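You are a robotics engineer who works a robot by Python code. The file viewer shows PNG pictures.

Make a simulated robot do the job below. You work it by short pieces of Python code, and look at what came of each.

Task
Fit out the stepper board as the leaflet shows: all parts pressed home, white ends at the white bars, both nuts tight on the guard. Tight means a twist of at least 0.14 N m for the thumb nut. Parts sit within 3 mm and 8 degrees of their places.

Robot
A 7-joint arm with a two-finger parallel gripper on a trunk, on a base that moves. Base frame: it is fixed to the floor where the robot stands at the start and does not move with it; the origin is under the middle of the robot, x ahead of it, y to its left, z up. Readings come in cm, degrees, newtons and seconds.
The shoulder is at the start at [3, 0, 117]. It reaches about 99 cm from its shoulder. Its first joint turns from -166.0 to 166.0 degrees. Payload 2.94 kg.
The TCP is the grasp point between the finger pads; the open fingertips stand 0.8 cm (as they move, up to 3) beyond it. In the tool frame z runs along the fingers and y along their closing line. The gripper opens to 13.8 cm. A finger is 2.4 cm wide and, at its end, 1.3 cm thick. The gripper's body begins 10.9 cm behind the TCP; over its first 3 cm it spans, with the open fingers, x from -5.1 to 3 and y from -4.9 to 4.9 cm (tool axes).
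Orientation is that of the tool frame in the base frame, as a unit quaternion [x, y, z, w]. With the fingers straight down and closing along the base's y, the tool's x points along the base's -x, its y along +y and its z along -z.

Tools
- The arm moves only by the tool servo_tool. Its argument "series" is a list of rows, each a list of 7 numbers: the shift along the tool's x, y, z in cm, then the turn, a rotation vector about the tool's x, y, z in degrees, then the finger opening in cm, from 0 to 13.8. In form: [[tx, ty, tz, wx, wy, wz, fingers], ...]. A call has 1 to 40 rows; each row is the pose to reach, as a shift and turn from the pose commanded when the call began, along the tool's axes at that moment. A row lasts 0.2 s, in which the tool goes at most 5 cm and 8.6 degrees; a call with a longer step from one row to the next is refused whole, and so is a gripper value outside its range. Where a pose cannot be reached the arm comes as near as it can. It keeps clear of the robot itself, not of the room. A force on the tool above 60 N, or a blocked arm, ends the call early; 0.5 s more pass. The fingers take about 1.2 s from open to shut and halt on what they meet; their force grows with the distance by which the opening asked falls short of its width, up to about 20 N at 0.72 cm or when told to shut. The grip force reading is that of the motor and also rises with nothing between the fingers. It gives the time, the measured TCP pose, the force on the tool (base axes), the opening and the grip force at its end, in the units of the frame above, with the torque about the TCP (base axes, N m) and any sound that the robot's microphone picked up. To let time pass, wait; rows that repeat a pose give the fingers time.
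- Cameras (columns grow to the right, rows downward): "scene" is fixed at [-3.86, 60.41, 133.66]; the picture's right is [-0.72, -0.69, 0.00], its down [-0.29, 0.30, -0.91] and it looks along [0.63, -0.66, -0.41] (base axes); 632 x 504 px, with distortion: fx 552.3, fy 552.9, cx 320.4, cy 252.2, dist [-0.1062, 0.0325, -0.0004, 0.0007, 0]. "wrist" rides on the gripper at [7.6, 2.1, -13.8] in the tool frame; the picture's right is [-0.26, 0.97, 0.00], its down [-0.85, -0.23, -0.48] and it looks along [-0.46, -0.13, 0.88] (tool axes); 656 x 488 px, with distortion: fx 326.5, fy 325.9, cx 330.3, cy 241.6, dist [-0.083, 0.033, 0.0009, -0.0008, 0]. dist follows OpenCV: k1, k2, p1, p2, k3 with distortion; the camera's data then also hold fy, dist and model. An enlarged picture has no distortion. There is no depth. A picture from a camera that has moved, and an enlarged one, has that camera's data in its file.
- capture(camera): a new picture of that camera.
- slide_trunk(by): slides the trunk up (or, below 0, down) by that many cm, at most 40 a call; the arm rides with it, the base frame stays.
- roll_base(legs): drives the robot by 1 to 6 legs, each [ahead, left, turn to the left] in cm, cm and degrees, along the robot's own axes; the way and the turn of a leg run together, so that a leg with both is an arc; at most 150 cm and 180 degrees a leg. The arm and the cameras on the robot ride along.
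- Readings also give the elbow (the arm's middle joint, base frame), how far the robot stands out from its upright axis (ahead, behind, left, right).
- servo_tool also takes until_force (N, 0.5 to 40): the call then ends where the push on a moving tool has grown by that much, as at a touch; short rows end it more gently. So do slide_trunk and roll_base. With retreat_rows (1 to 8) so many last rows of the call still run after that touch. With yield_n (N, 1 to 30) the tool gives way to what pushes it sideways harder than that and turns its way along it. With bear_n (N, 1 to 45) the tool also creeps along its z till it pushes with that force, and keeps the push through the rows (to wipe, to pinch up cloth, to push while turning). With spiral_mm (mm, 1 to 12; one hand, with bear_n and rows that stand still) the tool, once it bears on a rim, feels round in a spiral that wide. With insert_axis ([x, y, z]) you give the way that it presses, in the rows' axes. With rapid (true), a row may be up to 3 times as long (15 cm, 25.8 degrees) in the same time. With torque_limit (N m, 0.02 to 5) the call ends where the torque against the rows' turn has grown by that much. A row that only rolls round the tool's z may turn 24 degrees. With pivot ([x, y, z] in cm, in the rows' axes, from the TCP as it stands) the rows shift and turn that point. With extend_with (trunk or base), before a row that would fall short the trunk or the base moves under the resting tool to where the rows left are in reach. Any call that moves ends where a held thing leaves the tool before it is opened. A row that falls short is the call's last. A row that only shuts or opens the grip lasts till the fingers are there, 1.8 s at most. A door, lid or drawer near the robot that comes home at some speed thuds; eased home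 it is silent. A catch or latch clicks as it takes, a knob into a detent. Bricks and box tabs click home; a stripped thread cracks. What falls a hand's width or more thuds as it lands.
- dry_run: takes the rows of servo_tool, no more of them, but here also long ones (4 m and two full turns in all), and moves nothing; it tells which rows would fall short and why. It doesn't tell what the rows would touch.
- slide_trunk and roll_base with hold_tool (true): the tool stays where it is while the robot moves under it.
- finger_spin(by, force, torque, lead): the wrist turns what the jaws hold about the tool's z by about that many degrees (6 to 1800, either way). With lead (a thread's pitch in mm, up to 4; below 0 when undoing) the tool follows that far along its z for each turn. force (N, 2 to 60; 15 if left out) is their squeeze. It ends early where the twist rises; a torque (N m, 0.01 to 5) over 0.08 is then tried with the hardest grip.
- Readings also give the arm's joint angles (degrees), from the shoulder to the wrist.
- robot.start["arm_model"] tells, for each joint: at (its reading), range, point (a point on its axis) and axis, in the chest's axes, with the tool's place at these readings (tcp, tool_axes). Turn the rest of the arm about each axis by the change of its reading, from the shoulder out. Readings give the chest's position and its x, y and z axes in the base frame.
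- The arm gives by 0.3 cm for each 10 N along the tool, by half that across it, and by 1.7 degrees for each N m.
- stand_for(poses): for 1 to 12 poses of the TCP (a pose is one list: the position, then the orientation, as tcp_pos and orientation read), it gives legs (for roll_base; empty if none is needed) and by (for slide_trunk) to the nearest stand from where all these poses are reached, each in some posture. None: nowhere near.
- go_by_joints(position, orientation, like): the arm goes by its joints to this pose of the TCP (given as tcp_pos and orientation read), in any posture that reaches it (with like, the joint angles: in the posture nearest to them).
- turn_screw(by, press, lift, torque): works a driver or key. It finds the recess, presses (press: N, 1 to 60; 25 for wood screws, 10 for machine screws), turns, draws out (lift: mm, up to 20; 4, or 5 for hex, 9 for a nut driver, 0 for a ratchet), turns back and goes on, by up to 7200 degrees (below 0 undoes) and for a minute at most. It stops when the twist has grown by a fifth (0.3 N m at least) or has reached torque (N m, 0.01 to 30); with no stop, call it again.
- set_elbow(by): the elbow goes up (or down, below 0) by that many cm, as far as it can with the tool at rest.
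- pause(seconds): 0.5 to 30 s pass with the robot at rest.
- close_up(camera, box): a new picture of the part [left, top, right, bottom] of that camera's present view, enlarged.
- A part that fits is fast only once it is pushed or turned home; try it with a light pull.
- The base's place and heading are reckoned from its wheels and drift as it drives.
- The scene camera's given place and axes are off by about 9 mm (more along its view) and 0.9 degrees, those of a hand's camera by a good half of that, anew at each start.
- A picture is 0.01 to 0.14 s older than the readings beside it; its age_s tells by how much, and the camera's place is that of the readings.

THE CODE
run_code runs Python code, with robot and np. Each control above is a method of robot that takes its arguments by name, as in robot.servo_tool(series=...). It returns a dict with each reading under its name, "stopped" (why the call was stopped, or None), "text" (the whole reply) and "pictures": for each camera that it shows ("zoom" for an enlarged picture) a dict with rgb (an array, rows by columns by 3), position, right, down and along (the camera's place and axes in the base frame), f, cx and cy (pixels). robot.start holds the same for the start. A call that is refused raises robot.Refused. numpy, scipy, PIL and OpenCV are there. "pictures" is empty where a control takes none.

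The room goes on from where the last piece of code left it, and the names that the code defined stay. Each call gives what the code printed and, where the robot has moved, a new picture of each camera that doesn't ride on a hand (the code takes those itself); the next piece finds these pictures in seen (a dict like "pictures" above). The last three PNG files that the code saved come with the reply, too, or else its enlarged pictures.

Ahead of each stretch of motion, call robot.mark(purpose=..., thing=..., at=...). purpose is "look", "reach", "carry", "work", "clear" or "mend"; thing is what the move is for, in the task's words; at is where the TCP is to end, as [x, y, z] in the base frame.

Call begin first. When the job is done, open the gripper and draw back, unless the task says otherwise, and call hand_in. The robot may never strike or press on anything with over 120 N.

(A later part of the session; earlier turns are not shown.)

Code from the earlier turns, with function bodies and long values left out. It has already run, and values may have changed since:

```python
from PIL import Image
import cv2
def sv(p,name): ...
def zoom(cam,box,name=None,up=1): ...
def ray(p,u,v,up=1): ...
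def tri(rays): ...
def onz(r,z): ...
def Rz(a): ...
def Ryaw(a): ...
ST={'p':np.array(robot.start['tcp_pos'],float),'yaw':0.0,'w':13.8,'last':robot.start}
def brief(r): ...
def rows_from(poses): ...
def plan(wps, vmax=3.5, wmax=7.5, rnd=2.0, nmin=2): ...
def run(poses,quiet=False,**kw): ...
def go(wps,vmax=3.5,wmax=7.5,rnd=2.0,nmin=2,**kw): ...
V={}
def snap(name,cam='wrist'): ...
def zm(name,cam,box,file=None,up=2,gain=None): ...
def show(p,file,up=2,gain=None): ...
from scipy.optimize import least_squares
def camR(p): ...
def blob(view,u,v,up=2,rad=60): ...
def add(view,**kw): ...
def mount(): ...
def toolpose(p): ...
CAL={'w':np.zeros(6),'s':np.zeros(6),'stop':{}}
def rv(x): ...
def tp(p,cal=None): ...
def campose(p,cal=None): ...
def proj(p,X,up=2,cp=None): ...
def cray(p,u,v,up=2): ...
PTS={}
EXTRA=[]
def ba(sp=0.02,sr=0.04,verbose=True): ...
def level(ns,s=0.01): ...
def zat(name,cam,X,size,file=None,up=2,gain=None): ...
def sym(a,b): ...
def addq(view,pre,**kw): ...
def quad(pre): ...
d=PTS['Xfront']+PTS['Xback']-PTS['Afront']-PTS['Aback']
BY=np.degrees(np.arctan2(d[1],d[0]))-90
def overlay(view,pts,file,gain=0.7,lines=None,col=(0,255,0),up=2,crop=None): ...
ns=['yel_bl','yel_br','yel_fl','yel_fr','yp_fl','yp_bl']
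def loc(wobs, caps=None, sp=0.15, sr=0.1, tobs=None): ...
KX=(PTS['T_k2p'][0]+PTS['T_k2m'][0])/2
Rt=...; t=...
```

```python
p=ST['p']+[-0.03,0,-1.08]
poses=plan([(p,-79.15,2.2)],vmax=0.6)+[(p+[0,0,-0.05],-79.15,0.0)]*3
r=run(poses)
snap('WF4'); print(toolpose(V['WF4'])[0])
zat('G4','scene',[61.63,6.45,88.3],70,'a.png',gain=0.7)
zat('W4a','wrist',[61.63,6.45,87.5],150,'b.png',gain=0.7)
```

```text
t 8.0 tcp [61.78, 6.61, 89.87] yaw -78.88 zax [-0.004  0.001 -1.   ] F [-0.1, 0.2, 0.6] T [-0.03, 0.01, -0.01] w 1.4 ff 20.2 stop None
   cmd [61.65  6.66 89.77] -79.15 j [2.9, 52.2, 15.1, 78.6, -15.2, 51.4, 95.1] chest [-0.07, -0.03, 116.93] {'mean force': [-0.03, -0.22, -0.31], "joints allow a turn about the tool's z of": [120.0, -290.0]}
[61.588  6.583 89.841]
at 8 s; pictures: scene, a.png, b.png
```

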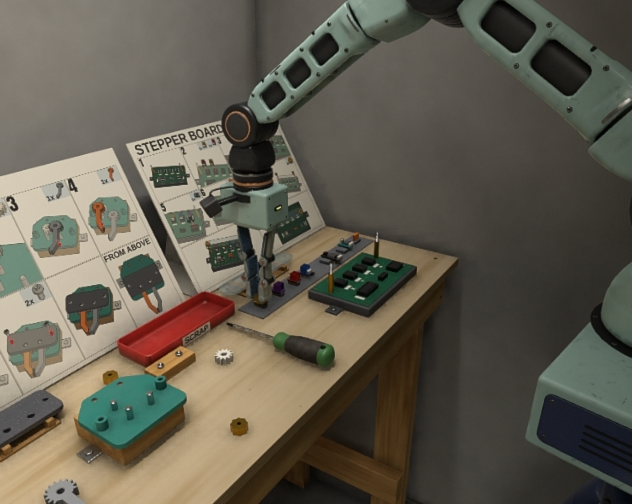

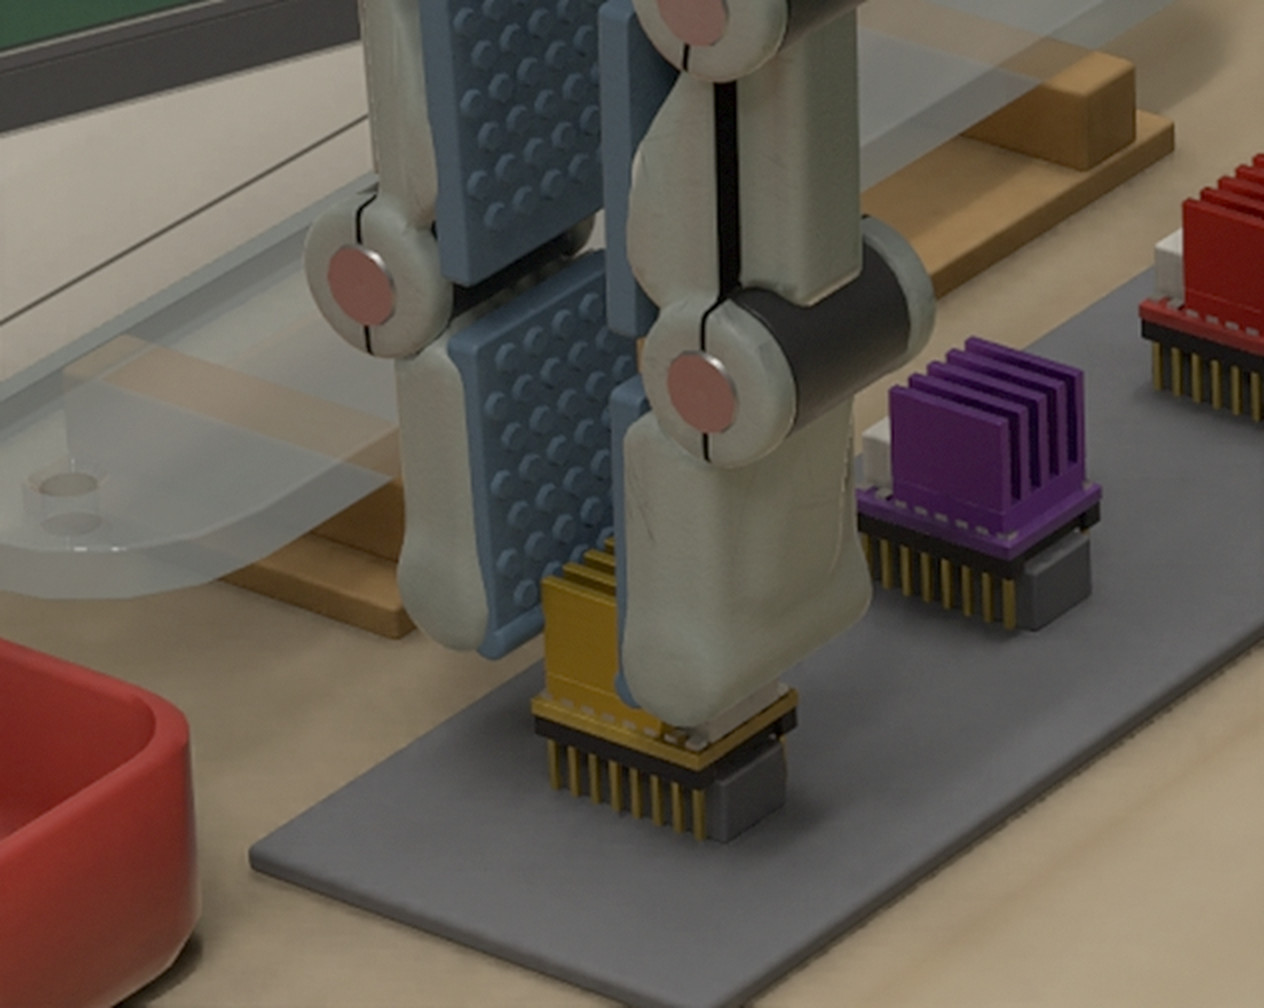

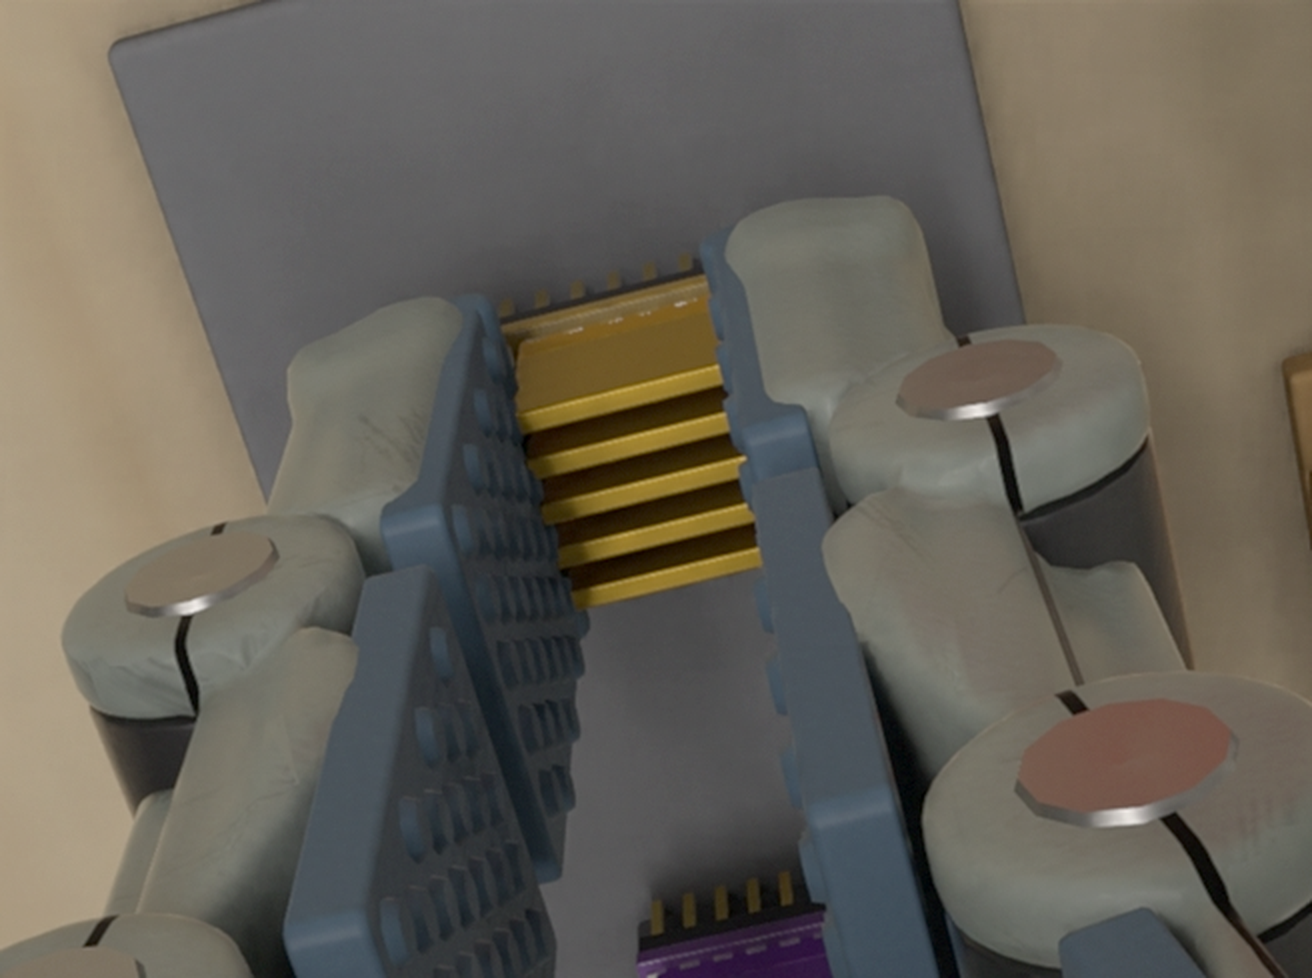

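```python
U=np.array([np.cos(np.radians(BY)),np.sin(np.radians(BY)),0]); Vv=np.array([-U[1],U[0],0]); Z=np.array([0,0,1.])
tgt=quad('sY')[0]+0.2*U
robot.mark(purpose='carry',thing='yellow driver',at=[tgt[0],tgt[1],91.7])
p0=ST['p'].copy()
r=go([((p0[0],p0[1],96.3),-79.1,0),((tgt[0],tgt[1],96.3),-79.1,0),((tgt[0],tgt[1],92.75),-79.1,0)],vmax=3.0,rnd=3.0)
snap('WF5'); print(toolpose(V['WF5'])[0])
zat('G5','scene',tgt+[0,0,2.3],70,'a.png',gain=0.6)
zat('W5a','wrist',tgt+[0,0,1],190,'b.png',gain=0.6)
show(V['WF5'],'c.png')
```

```text
t 10.6 tcp [55.69, -10.18, 92.67] yaw -78.88 zax [-0.001 -0.002 -1.   ] F [-0.1, 0.2, 0.2] T [0.04, -0.03, -0.02] w 1.4 ff 19.9 stop None
   cmd [ 55.591 -10.119  92.75 ] -79.1 j [21.1, 41.7, 14.2, 93.5, -13.1, 46.6, 77.6] chest [-0.01, 0.04, 117.11] {"joints allow a turn about the tool's z of": [140.0, -280.0]}
[ 55.343 -10.19   92.705]
at 11 s; pictures: scene, a.png, b.png, c.png
```

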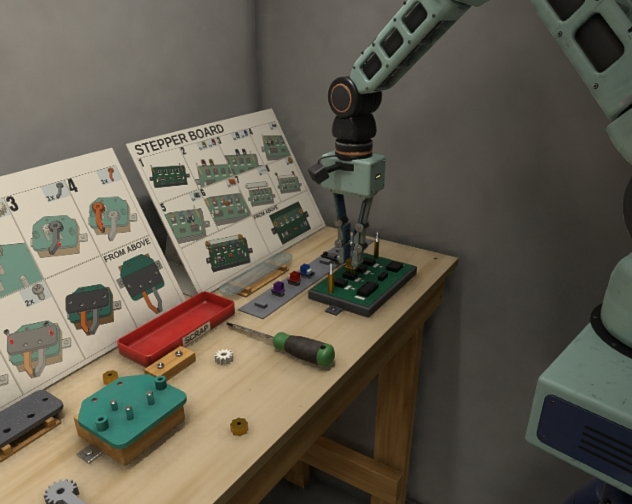

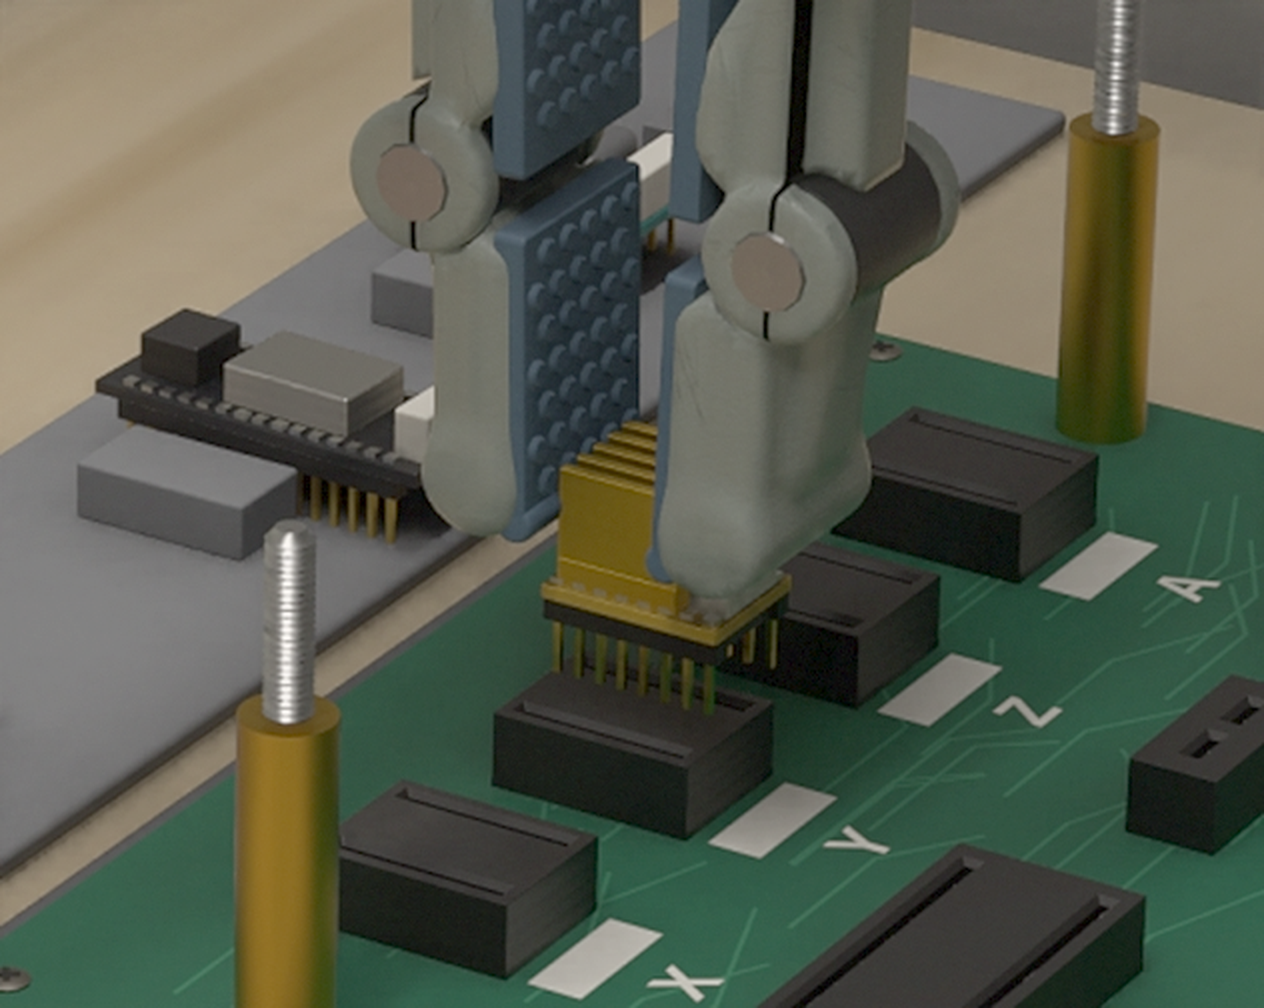

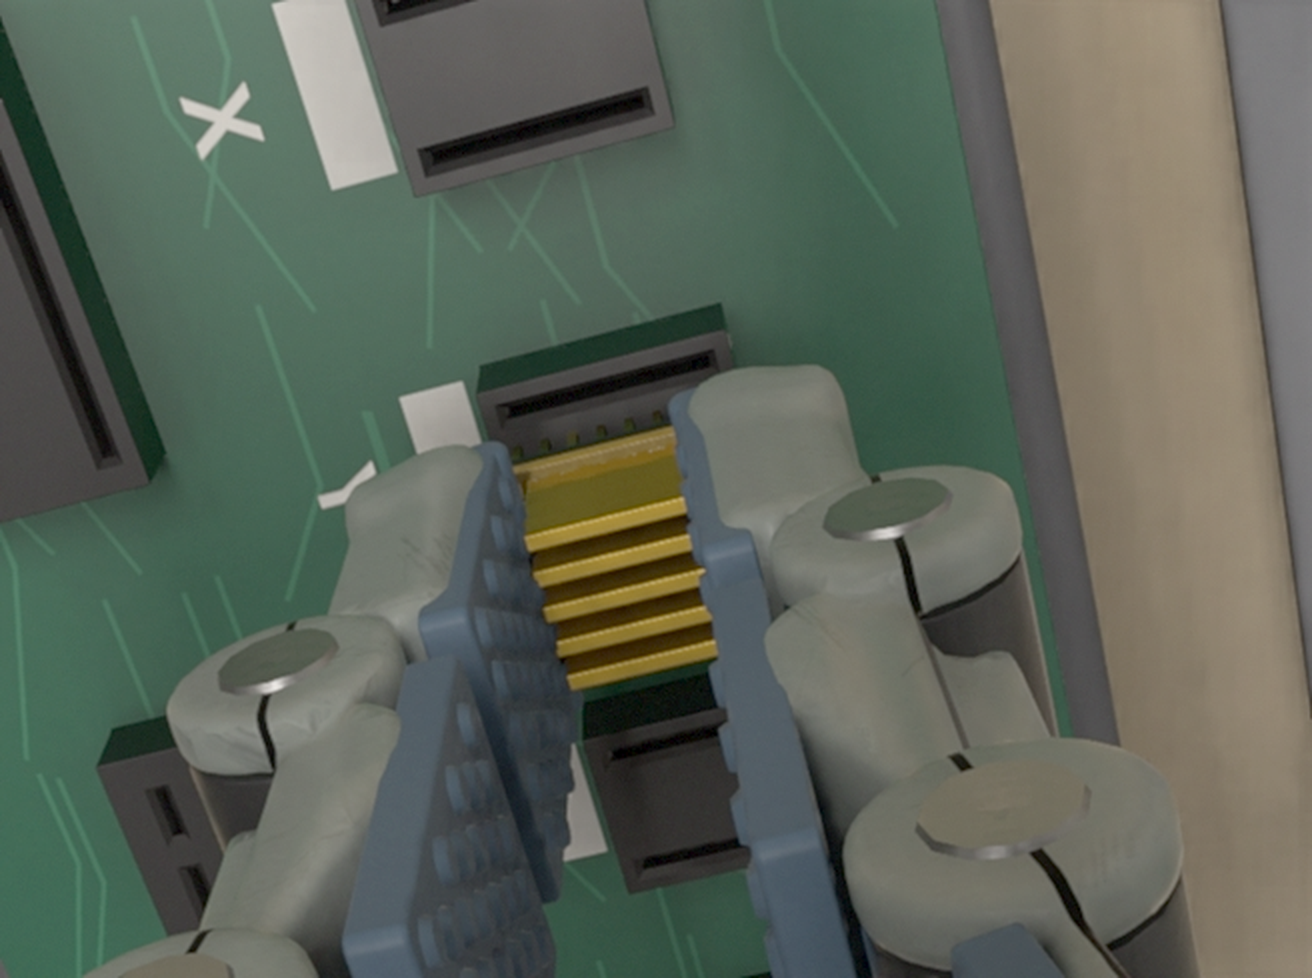

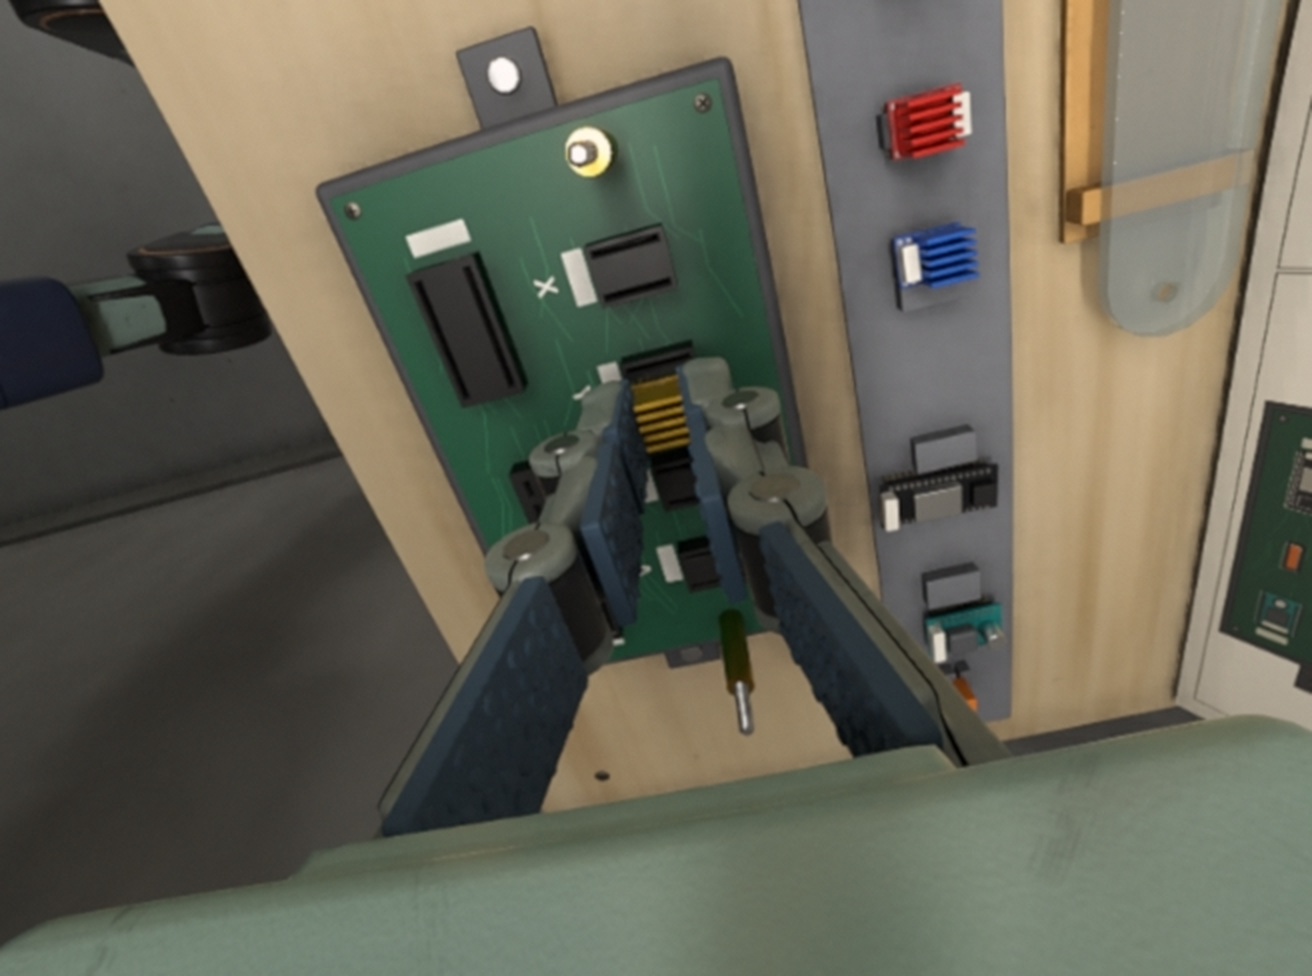

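```python
zm('W5b','wrist',[150,10,390,189],'a.png',gain=0.6)
zm('W5c','wrist',[420,25,630,181],'b.png',gain=0.7)
zm('W5d','wrist',[340,200,570,371],'c.png',gain=0.6)
```

```text
at 11 s; pictures: a.png, b.png, c.png
```

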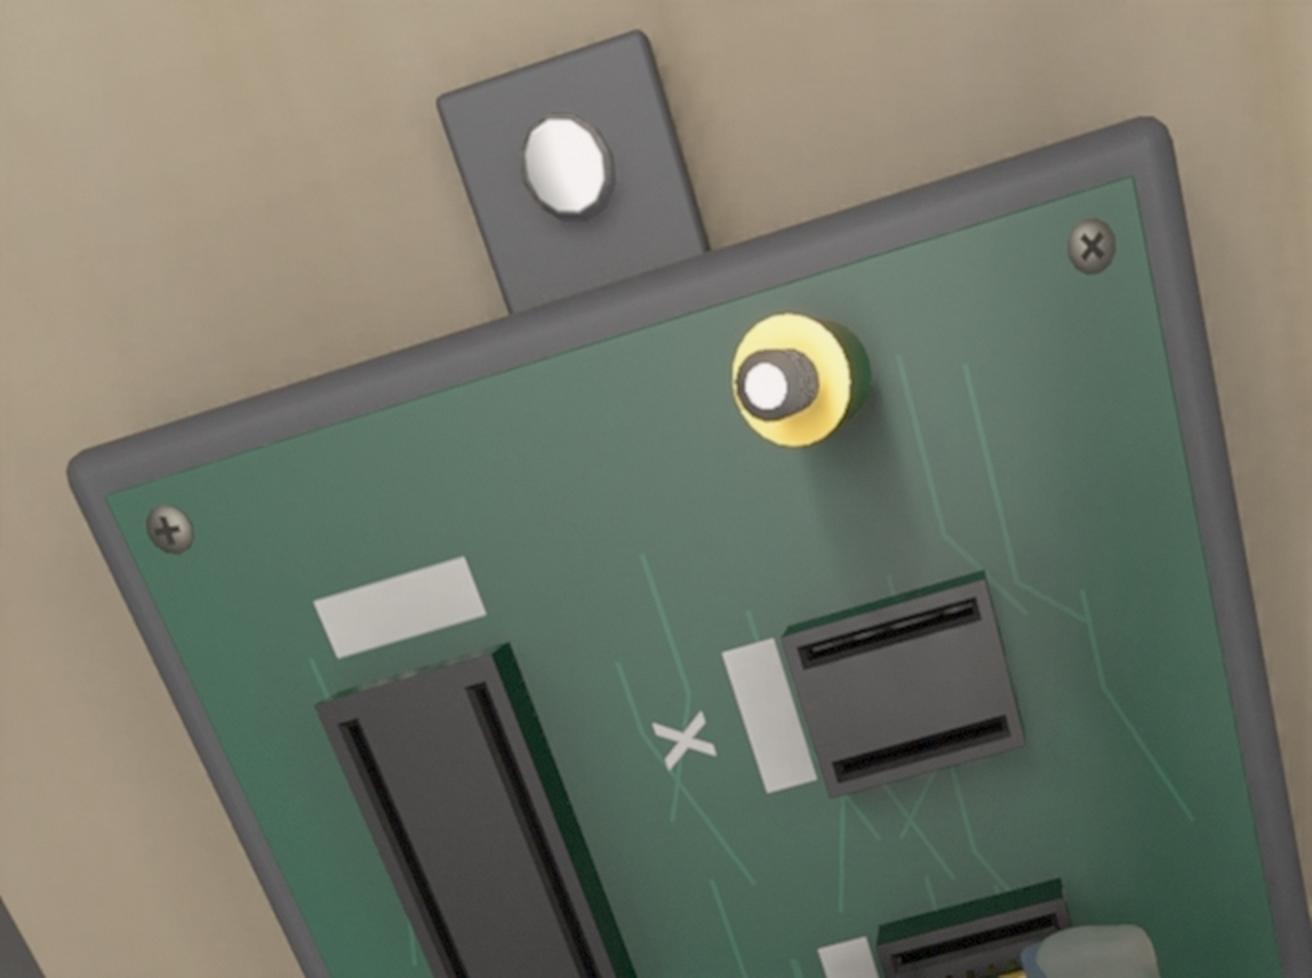

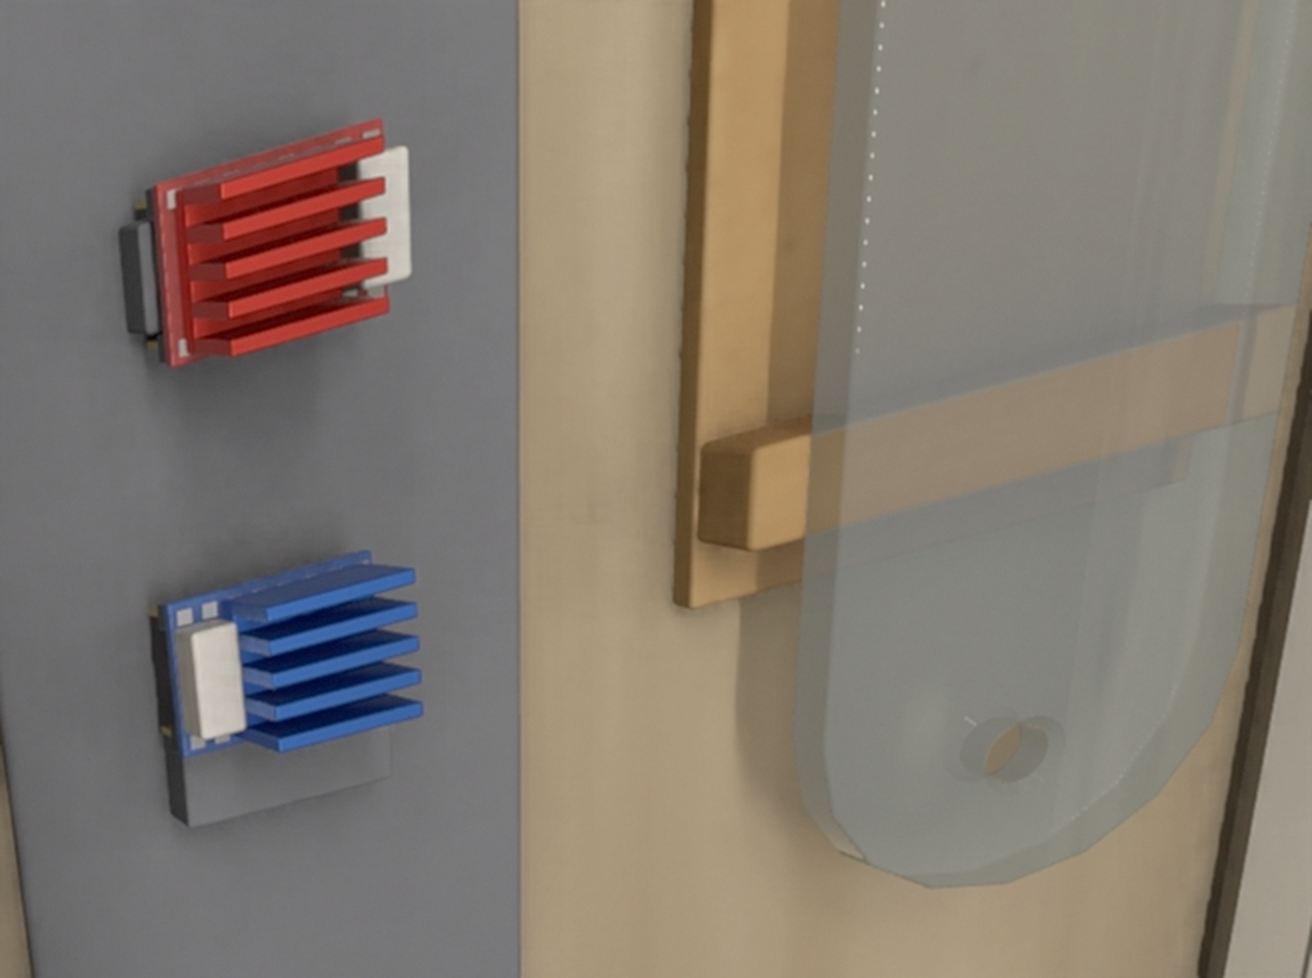

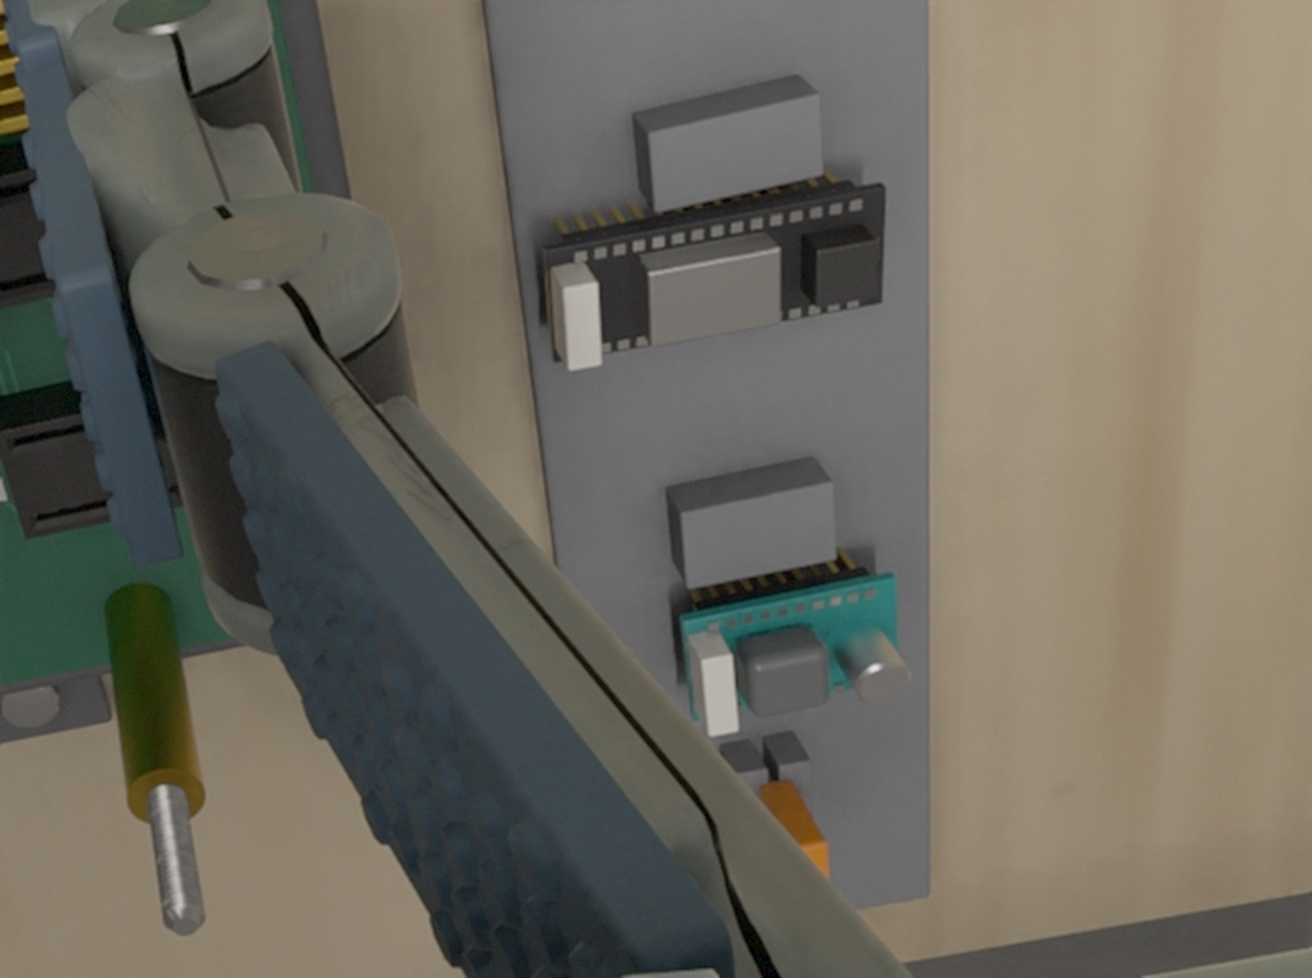

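```python
add('W5b',Xfront=(168,530),Xback=(1092,246),postX=(765,386),barC=(400,607),barX=(769,716),boltX=(565,165))
addq('W5b','sX',fl=(781,638),bl=(987,579),br=(1026,745),fr=(829,798)); addq('W5b','sC',fl=(316,705),bl=(494,654))
addq('W5a','sX',br=(675,126),fr=(414,197)); addq('W5a','sY',fl=(477,395),bl=(725,330)); addq('W5a','sZ',fl=(583,740),fr=(630,894)); addq('W5a','sC',br=(151,485)); addq('W5a','sF',fl=(98,766))
addq('W5c','red',fl=(220,180),bl=(383,134),br=(389,311),fr=(234,356)); addq('W5c','blu',fl=(266,607),bl=(415,568),br=(423,717),fr=(280,752))
add('W5d',postA=(185,922),boltA=(30,708))
addq('G5','sY',bl=(494,712),fl=(688,765),fr=(774,703)); addq('G5','sX',fl=(507,903),fr=(598,836),br=(404,780)); addq('G5','sZ',fl=(858,635),fr=(940,574)); addq('G5','sA',fl=(1021,512),fr=(1098,455),br=(914,407)); addq('G5','sC',br=(965,843),fr=(1146,895)); addq('G5','sF',bl=(1129,757),fl=(1215,781))
add('G5',barX=(596,957),barY=(773,820),barZ=(941,689),barA=(1099,566),postX=(290,526))
ba(sp=0.08,sr=0.08,verbose=False)
for n in ['sX','sY','sZ','sA','sC','sF','sR','yel','pur','red','blu']: print(n,*quad(n))
print(PTS['postX'],PTS['postA'])
for n in ['WF0','WF1','WF2','WF5']: print(V[n]['cmd'],V[n]['tcp'],toolpose(V[n])[0],tp(V[n])[0],tp(V[n])[1][:,2])
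def fitpart(obs,c0,yaw0,stilt=1.0):
    def f(x):
        R=rv([x[4],x[5],0])@Rz(x[3]); res=[]
        for v,P,a,b in obs: res+=list((proj(v,x[:3]+R@np.array(P,float))-[a,b])/1.5)
        return np.r_[res,x[4]/stilt,x[5]/stilt]
    s=least_squares(f,np.r_[c0,yaw0,0,0]); sd=np.sqrt(np.diag(np.linalg.inv(s.jac.T@s.jac)))
    print('part',s.x,'sd',sd); print(' res',(s.fun[:-2]*1.5).round(0).reshape(-1,2).tolist()); return s.x
def pin(i,side=1): return ((i-3.5)*0.254,0.635*side,0)   # i from the front
x=fitpart([('G5',pin(7),557,671),('G5',pin(4),621,689),('G5',pin(0),709,713),('G5',pin(0,-1),773,667),('G5',(1.015,.76,1.02),542,583),('G5',(-1.015,.76,1.02),714,629),('G5',(-1.015,-.76,1.02),791,577),('G5',(.89,.69,2.3),561,467),
 ('W5a',pin(1),517,450),('W5a',pin(3),573,436),('W5a',pin(6),658,414),('W5a',(-.49,.69,2.3),527,540),('W5a',(-.49,-.69,2.3),571,692)],tgt,BY)
def uvz(d): return np.array([d@U,d@Vv,d[2]])
print(uvz(x[:3]-quad('sY')[0])); t,Rt=tp(V['WF5']); print(Rt.T@(x[:3]-t))
```

```text
W5b barC -0.0 0.1 2429
W5b barX 0.0 -1.3 1960
G5 barX -1.2 1.6 1199
G5 barY -1.4 0.7 1081
G5 barZ -0.8 0.2 1013
G5 barA -0.6 -0.4 930
w [-0.959 -0.522 -0.138  0.016  0.342  0.034] sd [0.049 0.02  0.063 0.07  0.084 0.104]
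s [ 0.084 -0.724 -0.752  0.101  0.164 -0.002] sd [0.197 0.2   0.132 0.054 0.109 0.071]
  resid S1 sC_fl [-1.9  3.3]
  resid S1 sR_fl [1.9 4.4]
  resid S3 yw_fl [ 4.6 -1. ]
  resid S4 sC_br [-3. -0.]
  resid W1a sX_fl [3.7 1.5]
  resid W1a sX_br [-3.5 -0.9]
  resid W1a sC_br [-5.3  0.6]
  resid W1b sY_fl [4.5 1.6]
  resid W1b sZ_fl [ 3.8 -0.1]
  resid W2d blu_fl [-2.1 -2.5]
  resid W5b sC_fl [-0.4  2.8]
rms px 0.9518629522742009
sX [54.709 -6.639 87.609] 10.66 2.297 1.78
sY [ 55.392 -10.162  87.611] 10.75 2.291 1.774
sZ [ 56.079 -13.69   87.61 ] 10.56 2.292 1.774
sA [ 56.744 -17.2    87.612] 10.73 2.286 1.793
sC [49.636 -8.234 87.613] 10.61 2.083 4.267
sF [ 50.758 -14.002  87.603] 11.14 0.974 2.314
sR [ 51.728 -18.997  87.62 ] 11.08 2.266 3.072
yel [61.622  6.467 87.496] 10.66 1.377 1.372
pur [62.171  1.505 87.488] 10.76 1.375 1.354
red [63.119 -3.387 87.486] 10.67 1.375 1.388
blu [64.013 -6.96  87.423] 10.73 1.381 1.387
[54.113 -3.508 92.347] [ 57.364 -20.368  92.265]
(array([ 34.43, -31.03, 116.27]), 0.0) [ 34.43 -31.03 116.27] [ 34.447 -31.031 116.305] [ 34.418 -31.012 116.298] [ 0.     0.002 -1.   ]
(array([ 49. , -10.5, 106. ]), -42.0) [ 49.09 -10.59 106.06] [ 49.078 -10.578 106.025] [ 49.06  -10.547 106.09 ] [-0.001 -0.001 -1.   ]
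(array([61.69,  6.94, 94.  ]), -79.4) [61.82  6.7  93.99] [61.634  6.64  94.101] [61.638  6.631 93.963] [-0.004 -0.    -1.   ]
(array([ 55.591, -10.119,  92.75 ]), -79.1) [ 55.69 -10.18  92.67] [ 55.343 -10.19   92.705] [ 55.386 -10.226  92.766] [-0.002  0.    -1.   ]
part [ 55.194 -10.402  88.012  10.209   0.655   0.593] sd [0.007 0.007 0.007 0.397 0.246 0.253]
 res [[2.0, -0.0], [2.0, -0.0], [-0.0, -1.0], [-1.0, 1.0], [2.0, -1.0], [2.0, -0.0], [0.0, -1.0], [-1.0, 1.0], [1.0, -1.0], [1.0, -1.0], [0.0, 0.0], [-0.0, -1.0], [1.0, -1.0]]
[-0.239 -0.199  0.401]
[-0.139 -0.211  4.754]
at 11 s; pictures: none, as the robot has not moved
```

```python
r=robot.pause(seconds=0.5); brief(r); ST['last']=r
snap('WF6'); print(V['WF6']['position'],V['WF5']['position'],V['W5a']['position'],V['W5d']['position'])
zat('G6','scene',tgt+[0,0,2.3],70)
g5=V['G5']['rgb'].astype(np.float32).mean(2); g6=V['G6']['rgb'].astype(np.float32).mean(2)
print(V['G5']['cx'],V['G6']['cx'],V['G5']['cy'],V['G6']['cy'])
print(cv2.phaseCorrelate(g5[40:300,200:420],g6[40:300,200:420]))
print(toolpose(V['WF6'])[0])
show(V['G6'],'a.png',1,0.6)
```

```text
t 11.1 tcp [55.66, -10.16, 92.68] yaw -78.88 zax [-0.001 -0.002 -1.   ] F [-0.4, -0.7, 0.3] T [-0.05, 0.0, -0.02] w 1.4 ff 19.6 stop None
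   cmd [ 55.591 -10.119  92.75 ] -79.1 j [21.1, 41.6, 14.2, 93.6, -13.1, 46.5, 77.6] chest [-0.01, 0.04, 117.1] {'mean force': [-0.27, 0.29, 0.13]}
[ 55.96  -2.25 106.49] [ 55.99  -2.27 106.48] [ 55.99  -2.27 106.48] [ 55.99  -2.27 106.48]
49.1 58.0 163.4 172.7
((10.127874172316808, 9.649232484801345), 0.7832163798014323)
[ 55.311 -10.172  92.716]
at 11 s; pictures: scene, a.png
```

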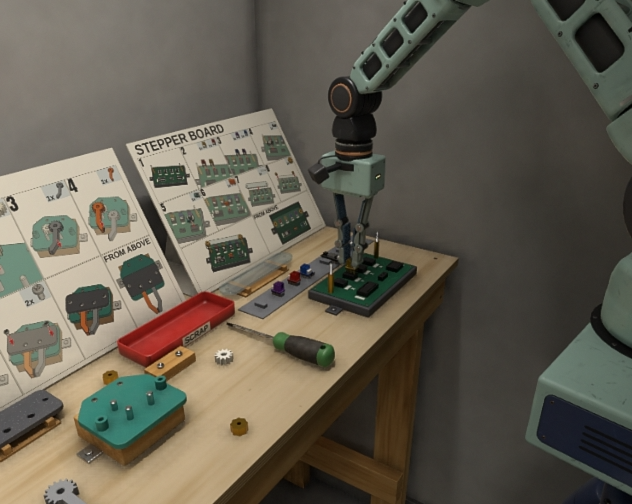

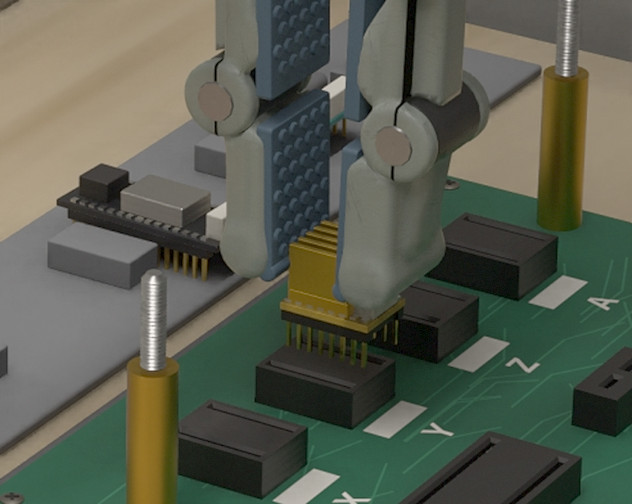

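```python
p=ST['p']+0.27*U+0.175*Vv-0.2*Z
r=go([(p,-79.0,0)],vmax=1,nmin=2)
snap('WF7'); print(toolpose(V['WF7'])[0], uvz(toolpose(V['WF7'])[0]-toolpose(V['WF5'])[0]))
CAL['stop'][tuple(V['WF7']['tcp'])]=CAL['stop'][tuple(V['WF5']['tcp'])].copy()
zat('G7','scene',tgt+[0,0,1.0],50,'a.png',gain=0.6)
zat('W7a','wrist',tgt+[0,1,0],130,'b.png',gain=0.6)
```

```text
t 11.8 tcp [55.9, -10.03, 92.45] yaw -78.88 zax [-0.001 -0.002 -1.   ] F [-0.4, 0.4, -0.8] T [-0.03, 0.0, 0.01] w 1.4 ff 20.1 stop None
   cmd [55.823 -9.896 92.55 ] -79.0 j [20.7, 42.2, 14.1, 92.8, -13.1, 46.7, 77.8] chest [-0.0, 0.04, 117.1] {"joints allow a turn about the tool's z of": [140.0, -280.0]}
[55.699 -9.985 92.528] [ 0.388  0.134 -0.177]
at 12 s; pictures: scene, a.png, b.png
```

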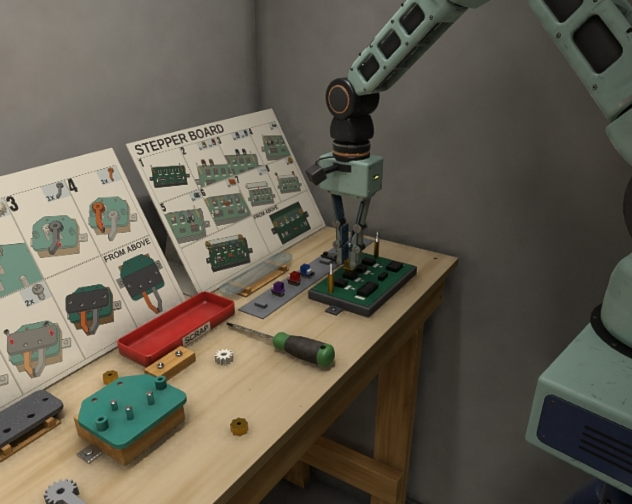

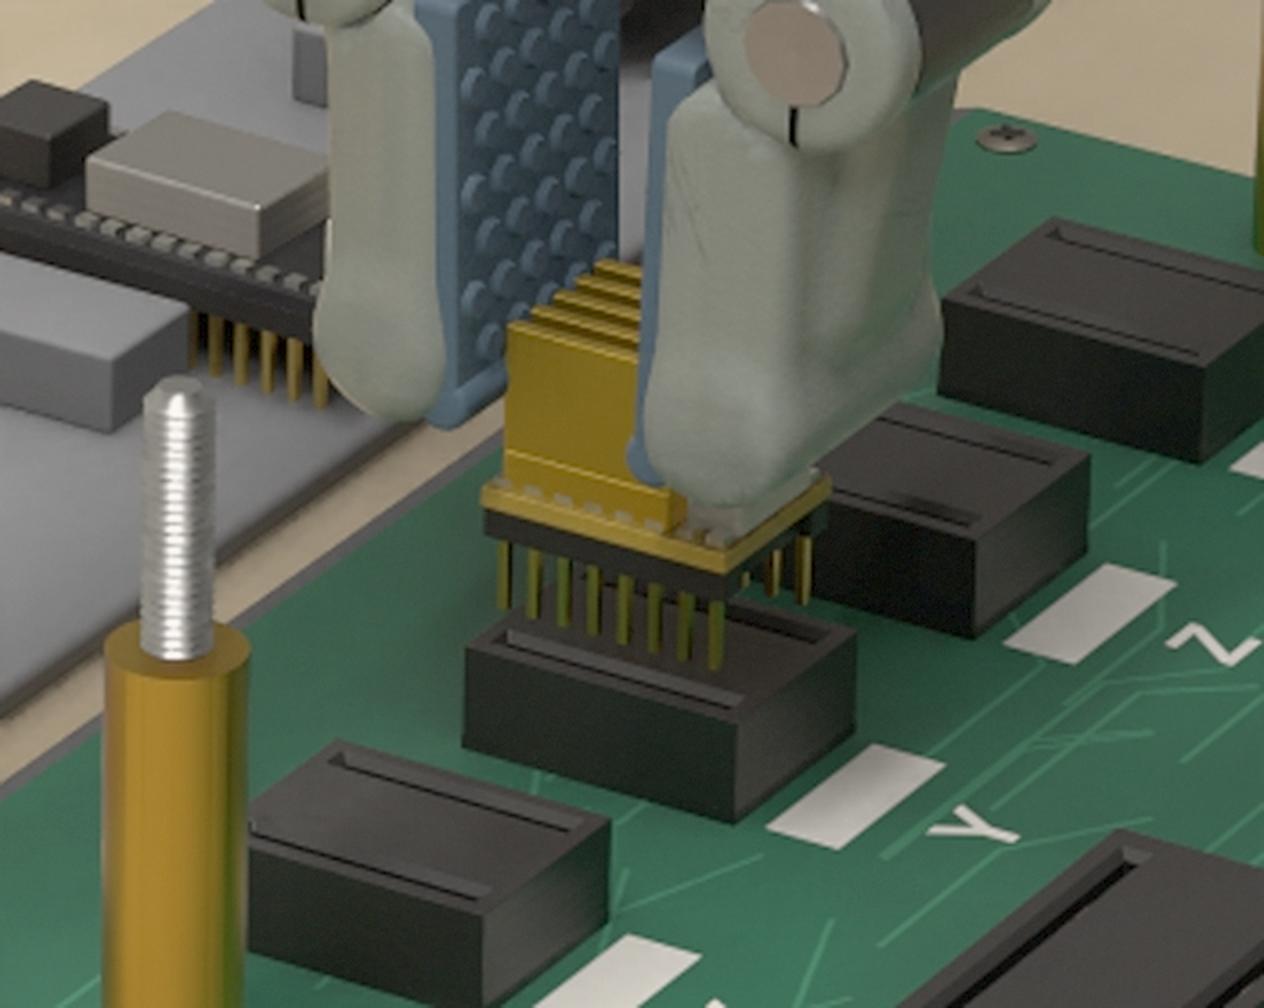

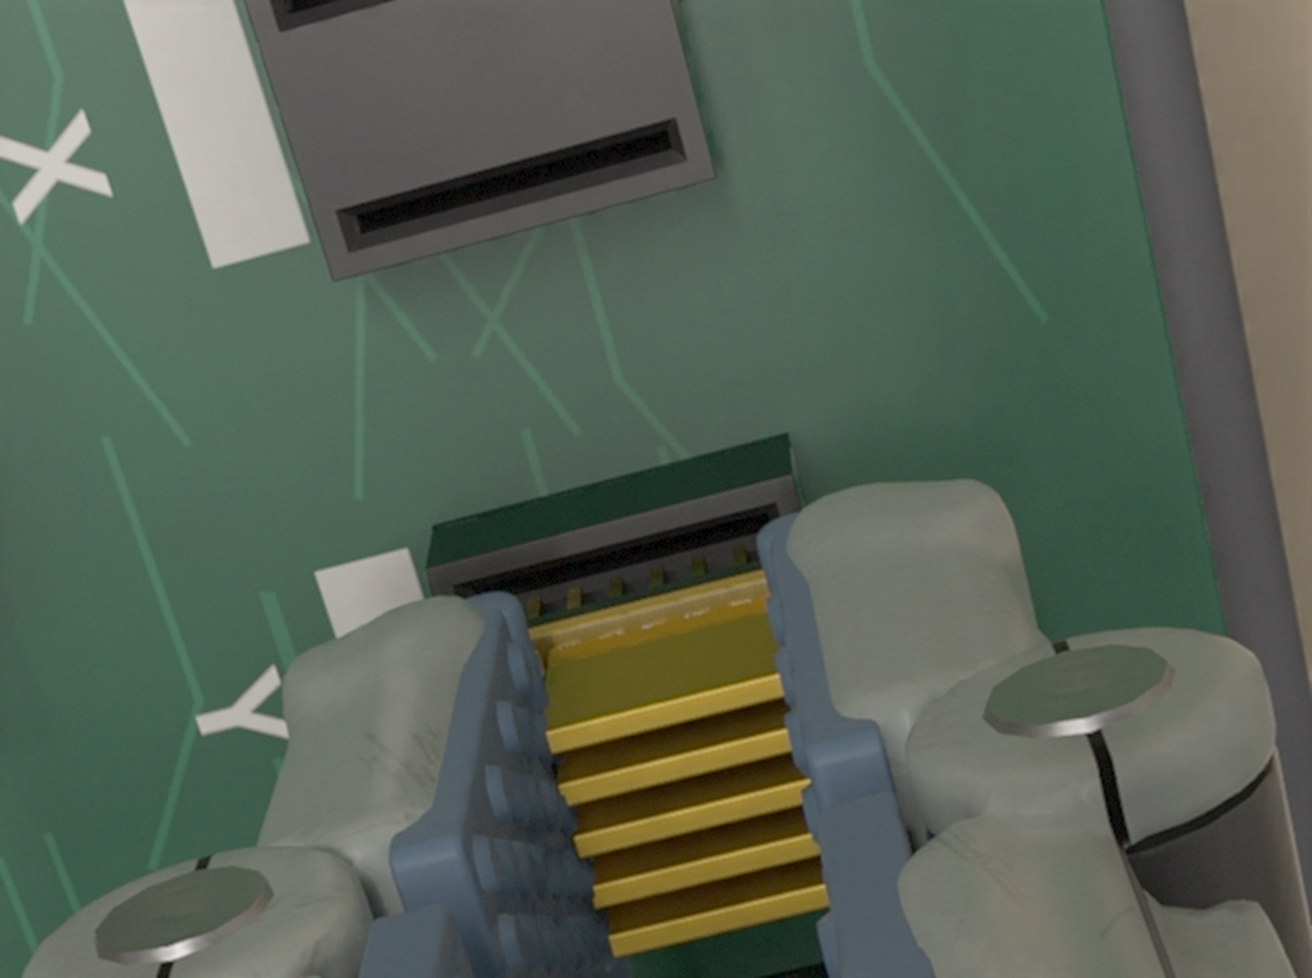

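```python
t,Rt=loc([('W7a','sX_br',716,177),('W7a','sX_fr',333,281),('W7a','sY_fl',426,570),('W7a','sY_bl',794,474)],[('W7a',1,1077,685),('W7a',-1,183,909),('G7',-1,795,52)])
x=fitpart([('G7',pin(7),503,608),('G7',pin(4),593,634),('G7',pin(0),715,668),('G7',pin(0,-1),804,604),('G7',(1.015,.76,1.02),481,487),('G7',(-1.015,.76,1.02),724,551),('G7',(-1.015,-.76,1.02),831,478),('G7',(.89,.69,2.3),509,324),
 ('W7a',pin(1),533,602),('W7a',pin(3),615,581),('W7a',pin(6),739,548),('W7a',(-.49,.69,2.3),548,735),('W7a',(-.49,-.69,2.3),613,958)],tgt,BY)
print(uvz(x[:3]-quad('sY')[0])); print(Rt.T@(x[:3]-t))
for uv in [(337,211),(676,118),(687,161),(349,253),(354,215),(667,129),(671,151),(360,236)]: print(uvz(onz(cray('W7a',*uv),87.61)-quad('sX')[0]))
```

```text
corr [-0.029 -0.058 -0.033  0.058 -0.098 -0.039] cap y,z [ 2.03  -0.748] res [ 1. -1. -1. -2.  0.  1.  0.  1.  0. -1. -0.  1. -2. -0.]
true tcp [ 55.67  -10.043  92.496] tip [ 55.669 -10.041  89.613] yaw -78.94 zax [-0.     0.001 -1.   ] cmd-true [0.153 0.147 0.054]
part [ 55.482 -10.177  87.814  10.418   0.77    0.553] sd [0.005 0.005 0.005 0.277 0.173 0.179]
 res [[2.0, 1.0], [1.0, 0.0], [-0.0, -0.0], [-1.0, 1.0], [3.0, -2.0], [1.0, -1.0], [-1.0, -1.0], [-2.0, 1.0], [1.0, -1.0], [1.0, -1.0], [1.0, 1.0], [-1.0, -0.0], [1.0, 0.0]]
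[ 0.086 -0.032  0.203]
[-0.099 -0.21   4.682]
[-1.004 -0.521  0.001]
[ 1.    -0.521  0.001]
[ 0.998 -0.767  0.001]
[-1.011 -0.766  0.001]
[-0.918 -0.568  0.001]
[ 0.935 -0.567  0.001]
[ 0.925 -0.69   0.001]
[-0.921 -0.69   0.001]
at 12 s; pictures: none, as the robot has not moved
```

```python
robot.mark(purpose='work',thing='yellow driver',at=[tgt[0],tgt[1],91.7])
p=ST['p']-0.065*U+0.03*Vv
poses=[(p-0.08*Z,-79.0,0)]+[(p-d*Z,-79.0,0) for d in np.arange(0.2,1.15,0.1)]
r=run(poses,until_force=12)
print(r['text'])
snap('WF8'); print(toolpose(V['WF8'])[0])
zat('G8','scene',tgt+[0,0,1.0],50,'a.png',gain=0.6)
```

```text
t 14.4 tcp [55.97, -9.95, 92.26] yaw -78.97 zax [ 0.007 -0.001 -1.   ] F [-0.9, -0.5, 2.1] T [-0.01, 0.02, 0.01] w 1.4 ff 19.9 stop stopped in row 10: the force on the tool changed by as much as was asked; the commanded pose now lies on the row's line, as far along as the tool got
   cmd [55.753 -9.879 91.45 ] -79.0 j [20.6, 42.2, 13.9, 93.4, -13.1, 45.7, 77.9] chest [-0.03, 0.04, 117.1] {"joints allow a turn about the tool's z of": [140.0, -280.0], 'stopped in row 10': "the force on the tool changed by as much as was asked; the commanded pose now lies on the row's line, as far along as the tool got"}
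t: 14.4
tcp_pos: [55.97, -9.95, 92.26]
orientation: [0.636, 0.772, 0.002, 0.003]
wrist_force: [-0.9, -0.5, 2.1]
ft_torque: [-0.01, 0.02, 0.01]
width: 1.4
finger_force: 19.9
joint angles: [20.6, 42.2, 13.9, 93.4, -13.1, 45.7, 77.9]
elbow: [28.43, -8.67, 141.61]
joints allow a turn about the tool's z of: [140.0, -280.0]
trunk travel left (down, up): [-39.0, 6.4]
robot x, y, heading: [-0.08, 0.28, -0.1]
stands out: [61.0, 28.3, 28.3, 28.3]
chest position: [-0.03, 0.04, 117.1]
chest axes: [[1.0, 0.0, 0.0002], [0.0, 1.0, 0.0], [-0.0002, 0.0, 1.0]]
stopped in row 10: the force on the tool changed by as much as was asked; the commanded pose now lies on the row's line, as far along as the tool got
[ 55.822 -10.063  92.377]
at 14 s; pictures: scene, a.png
```

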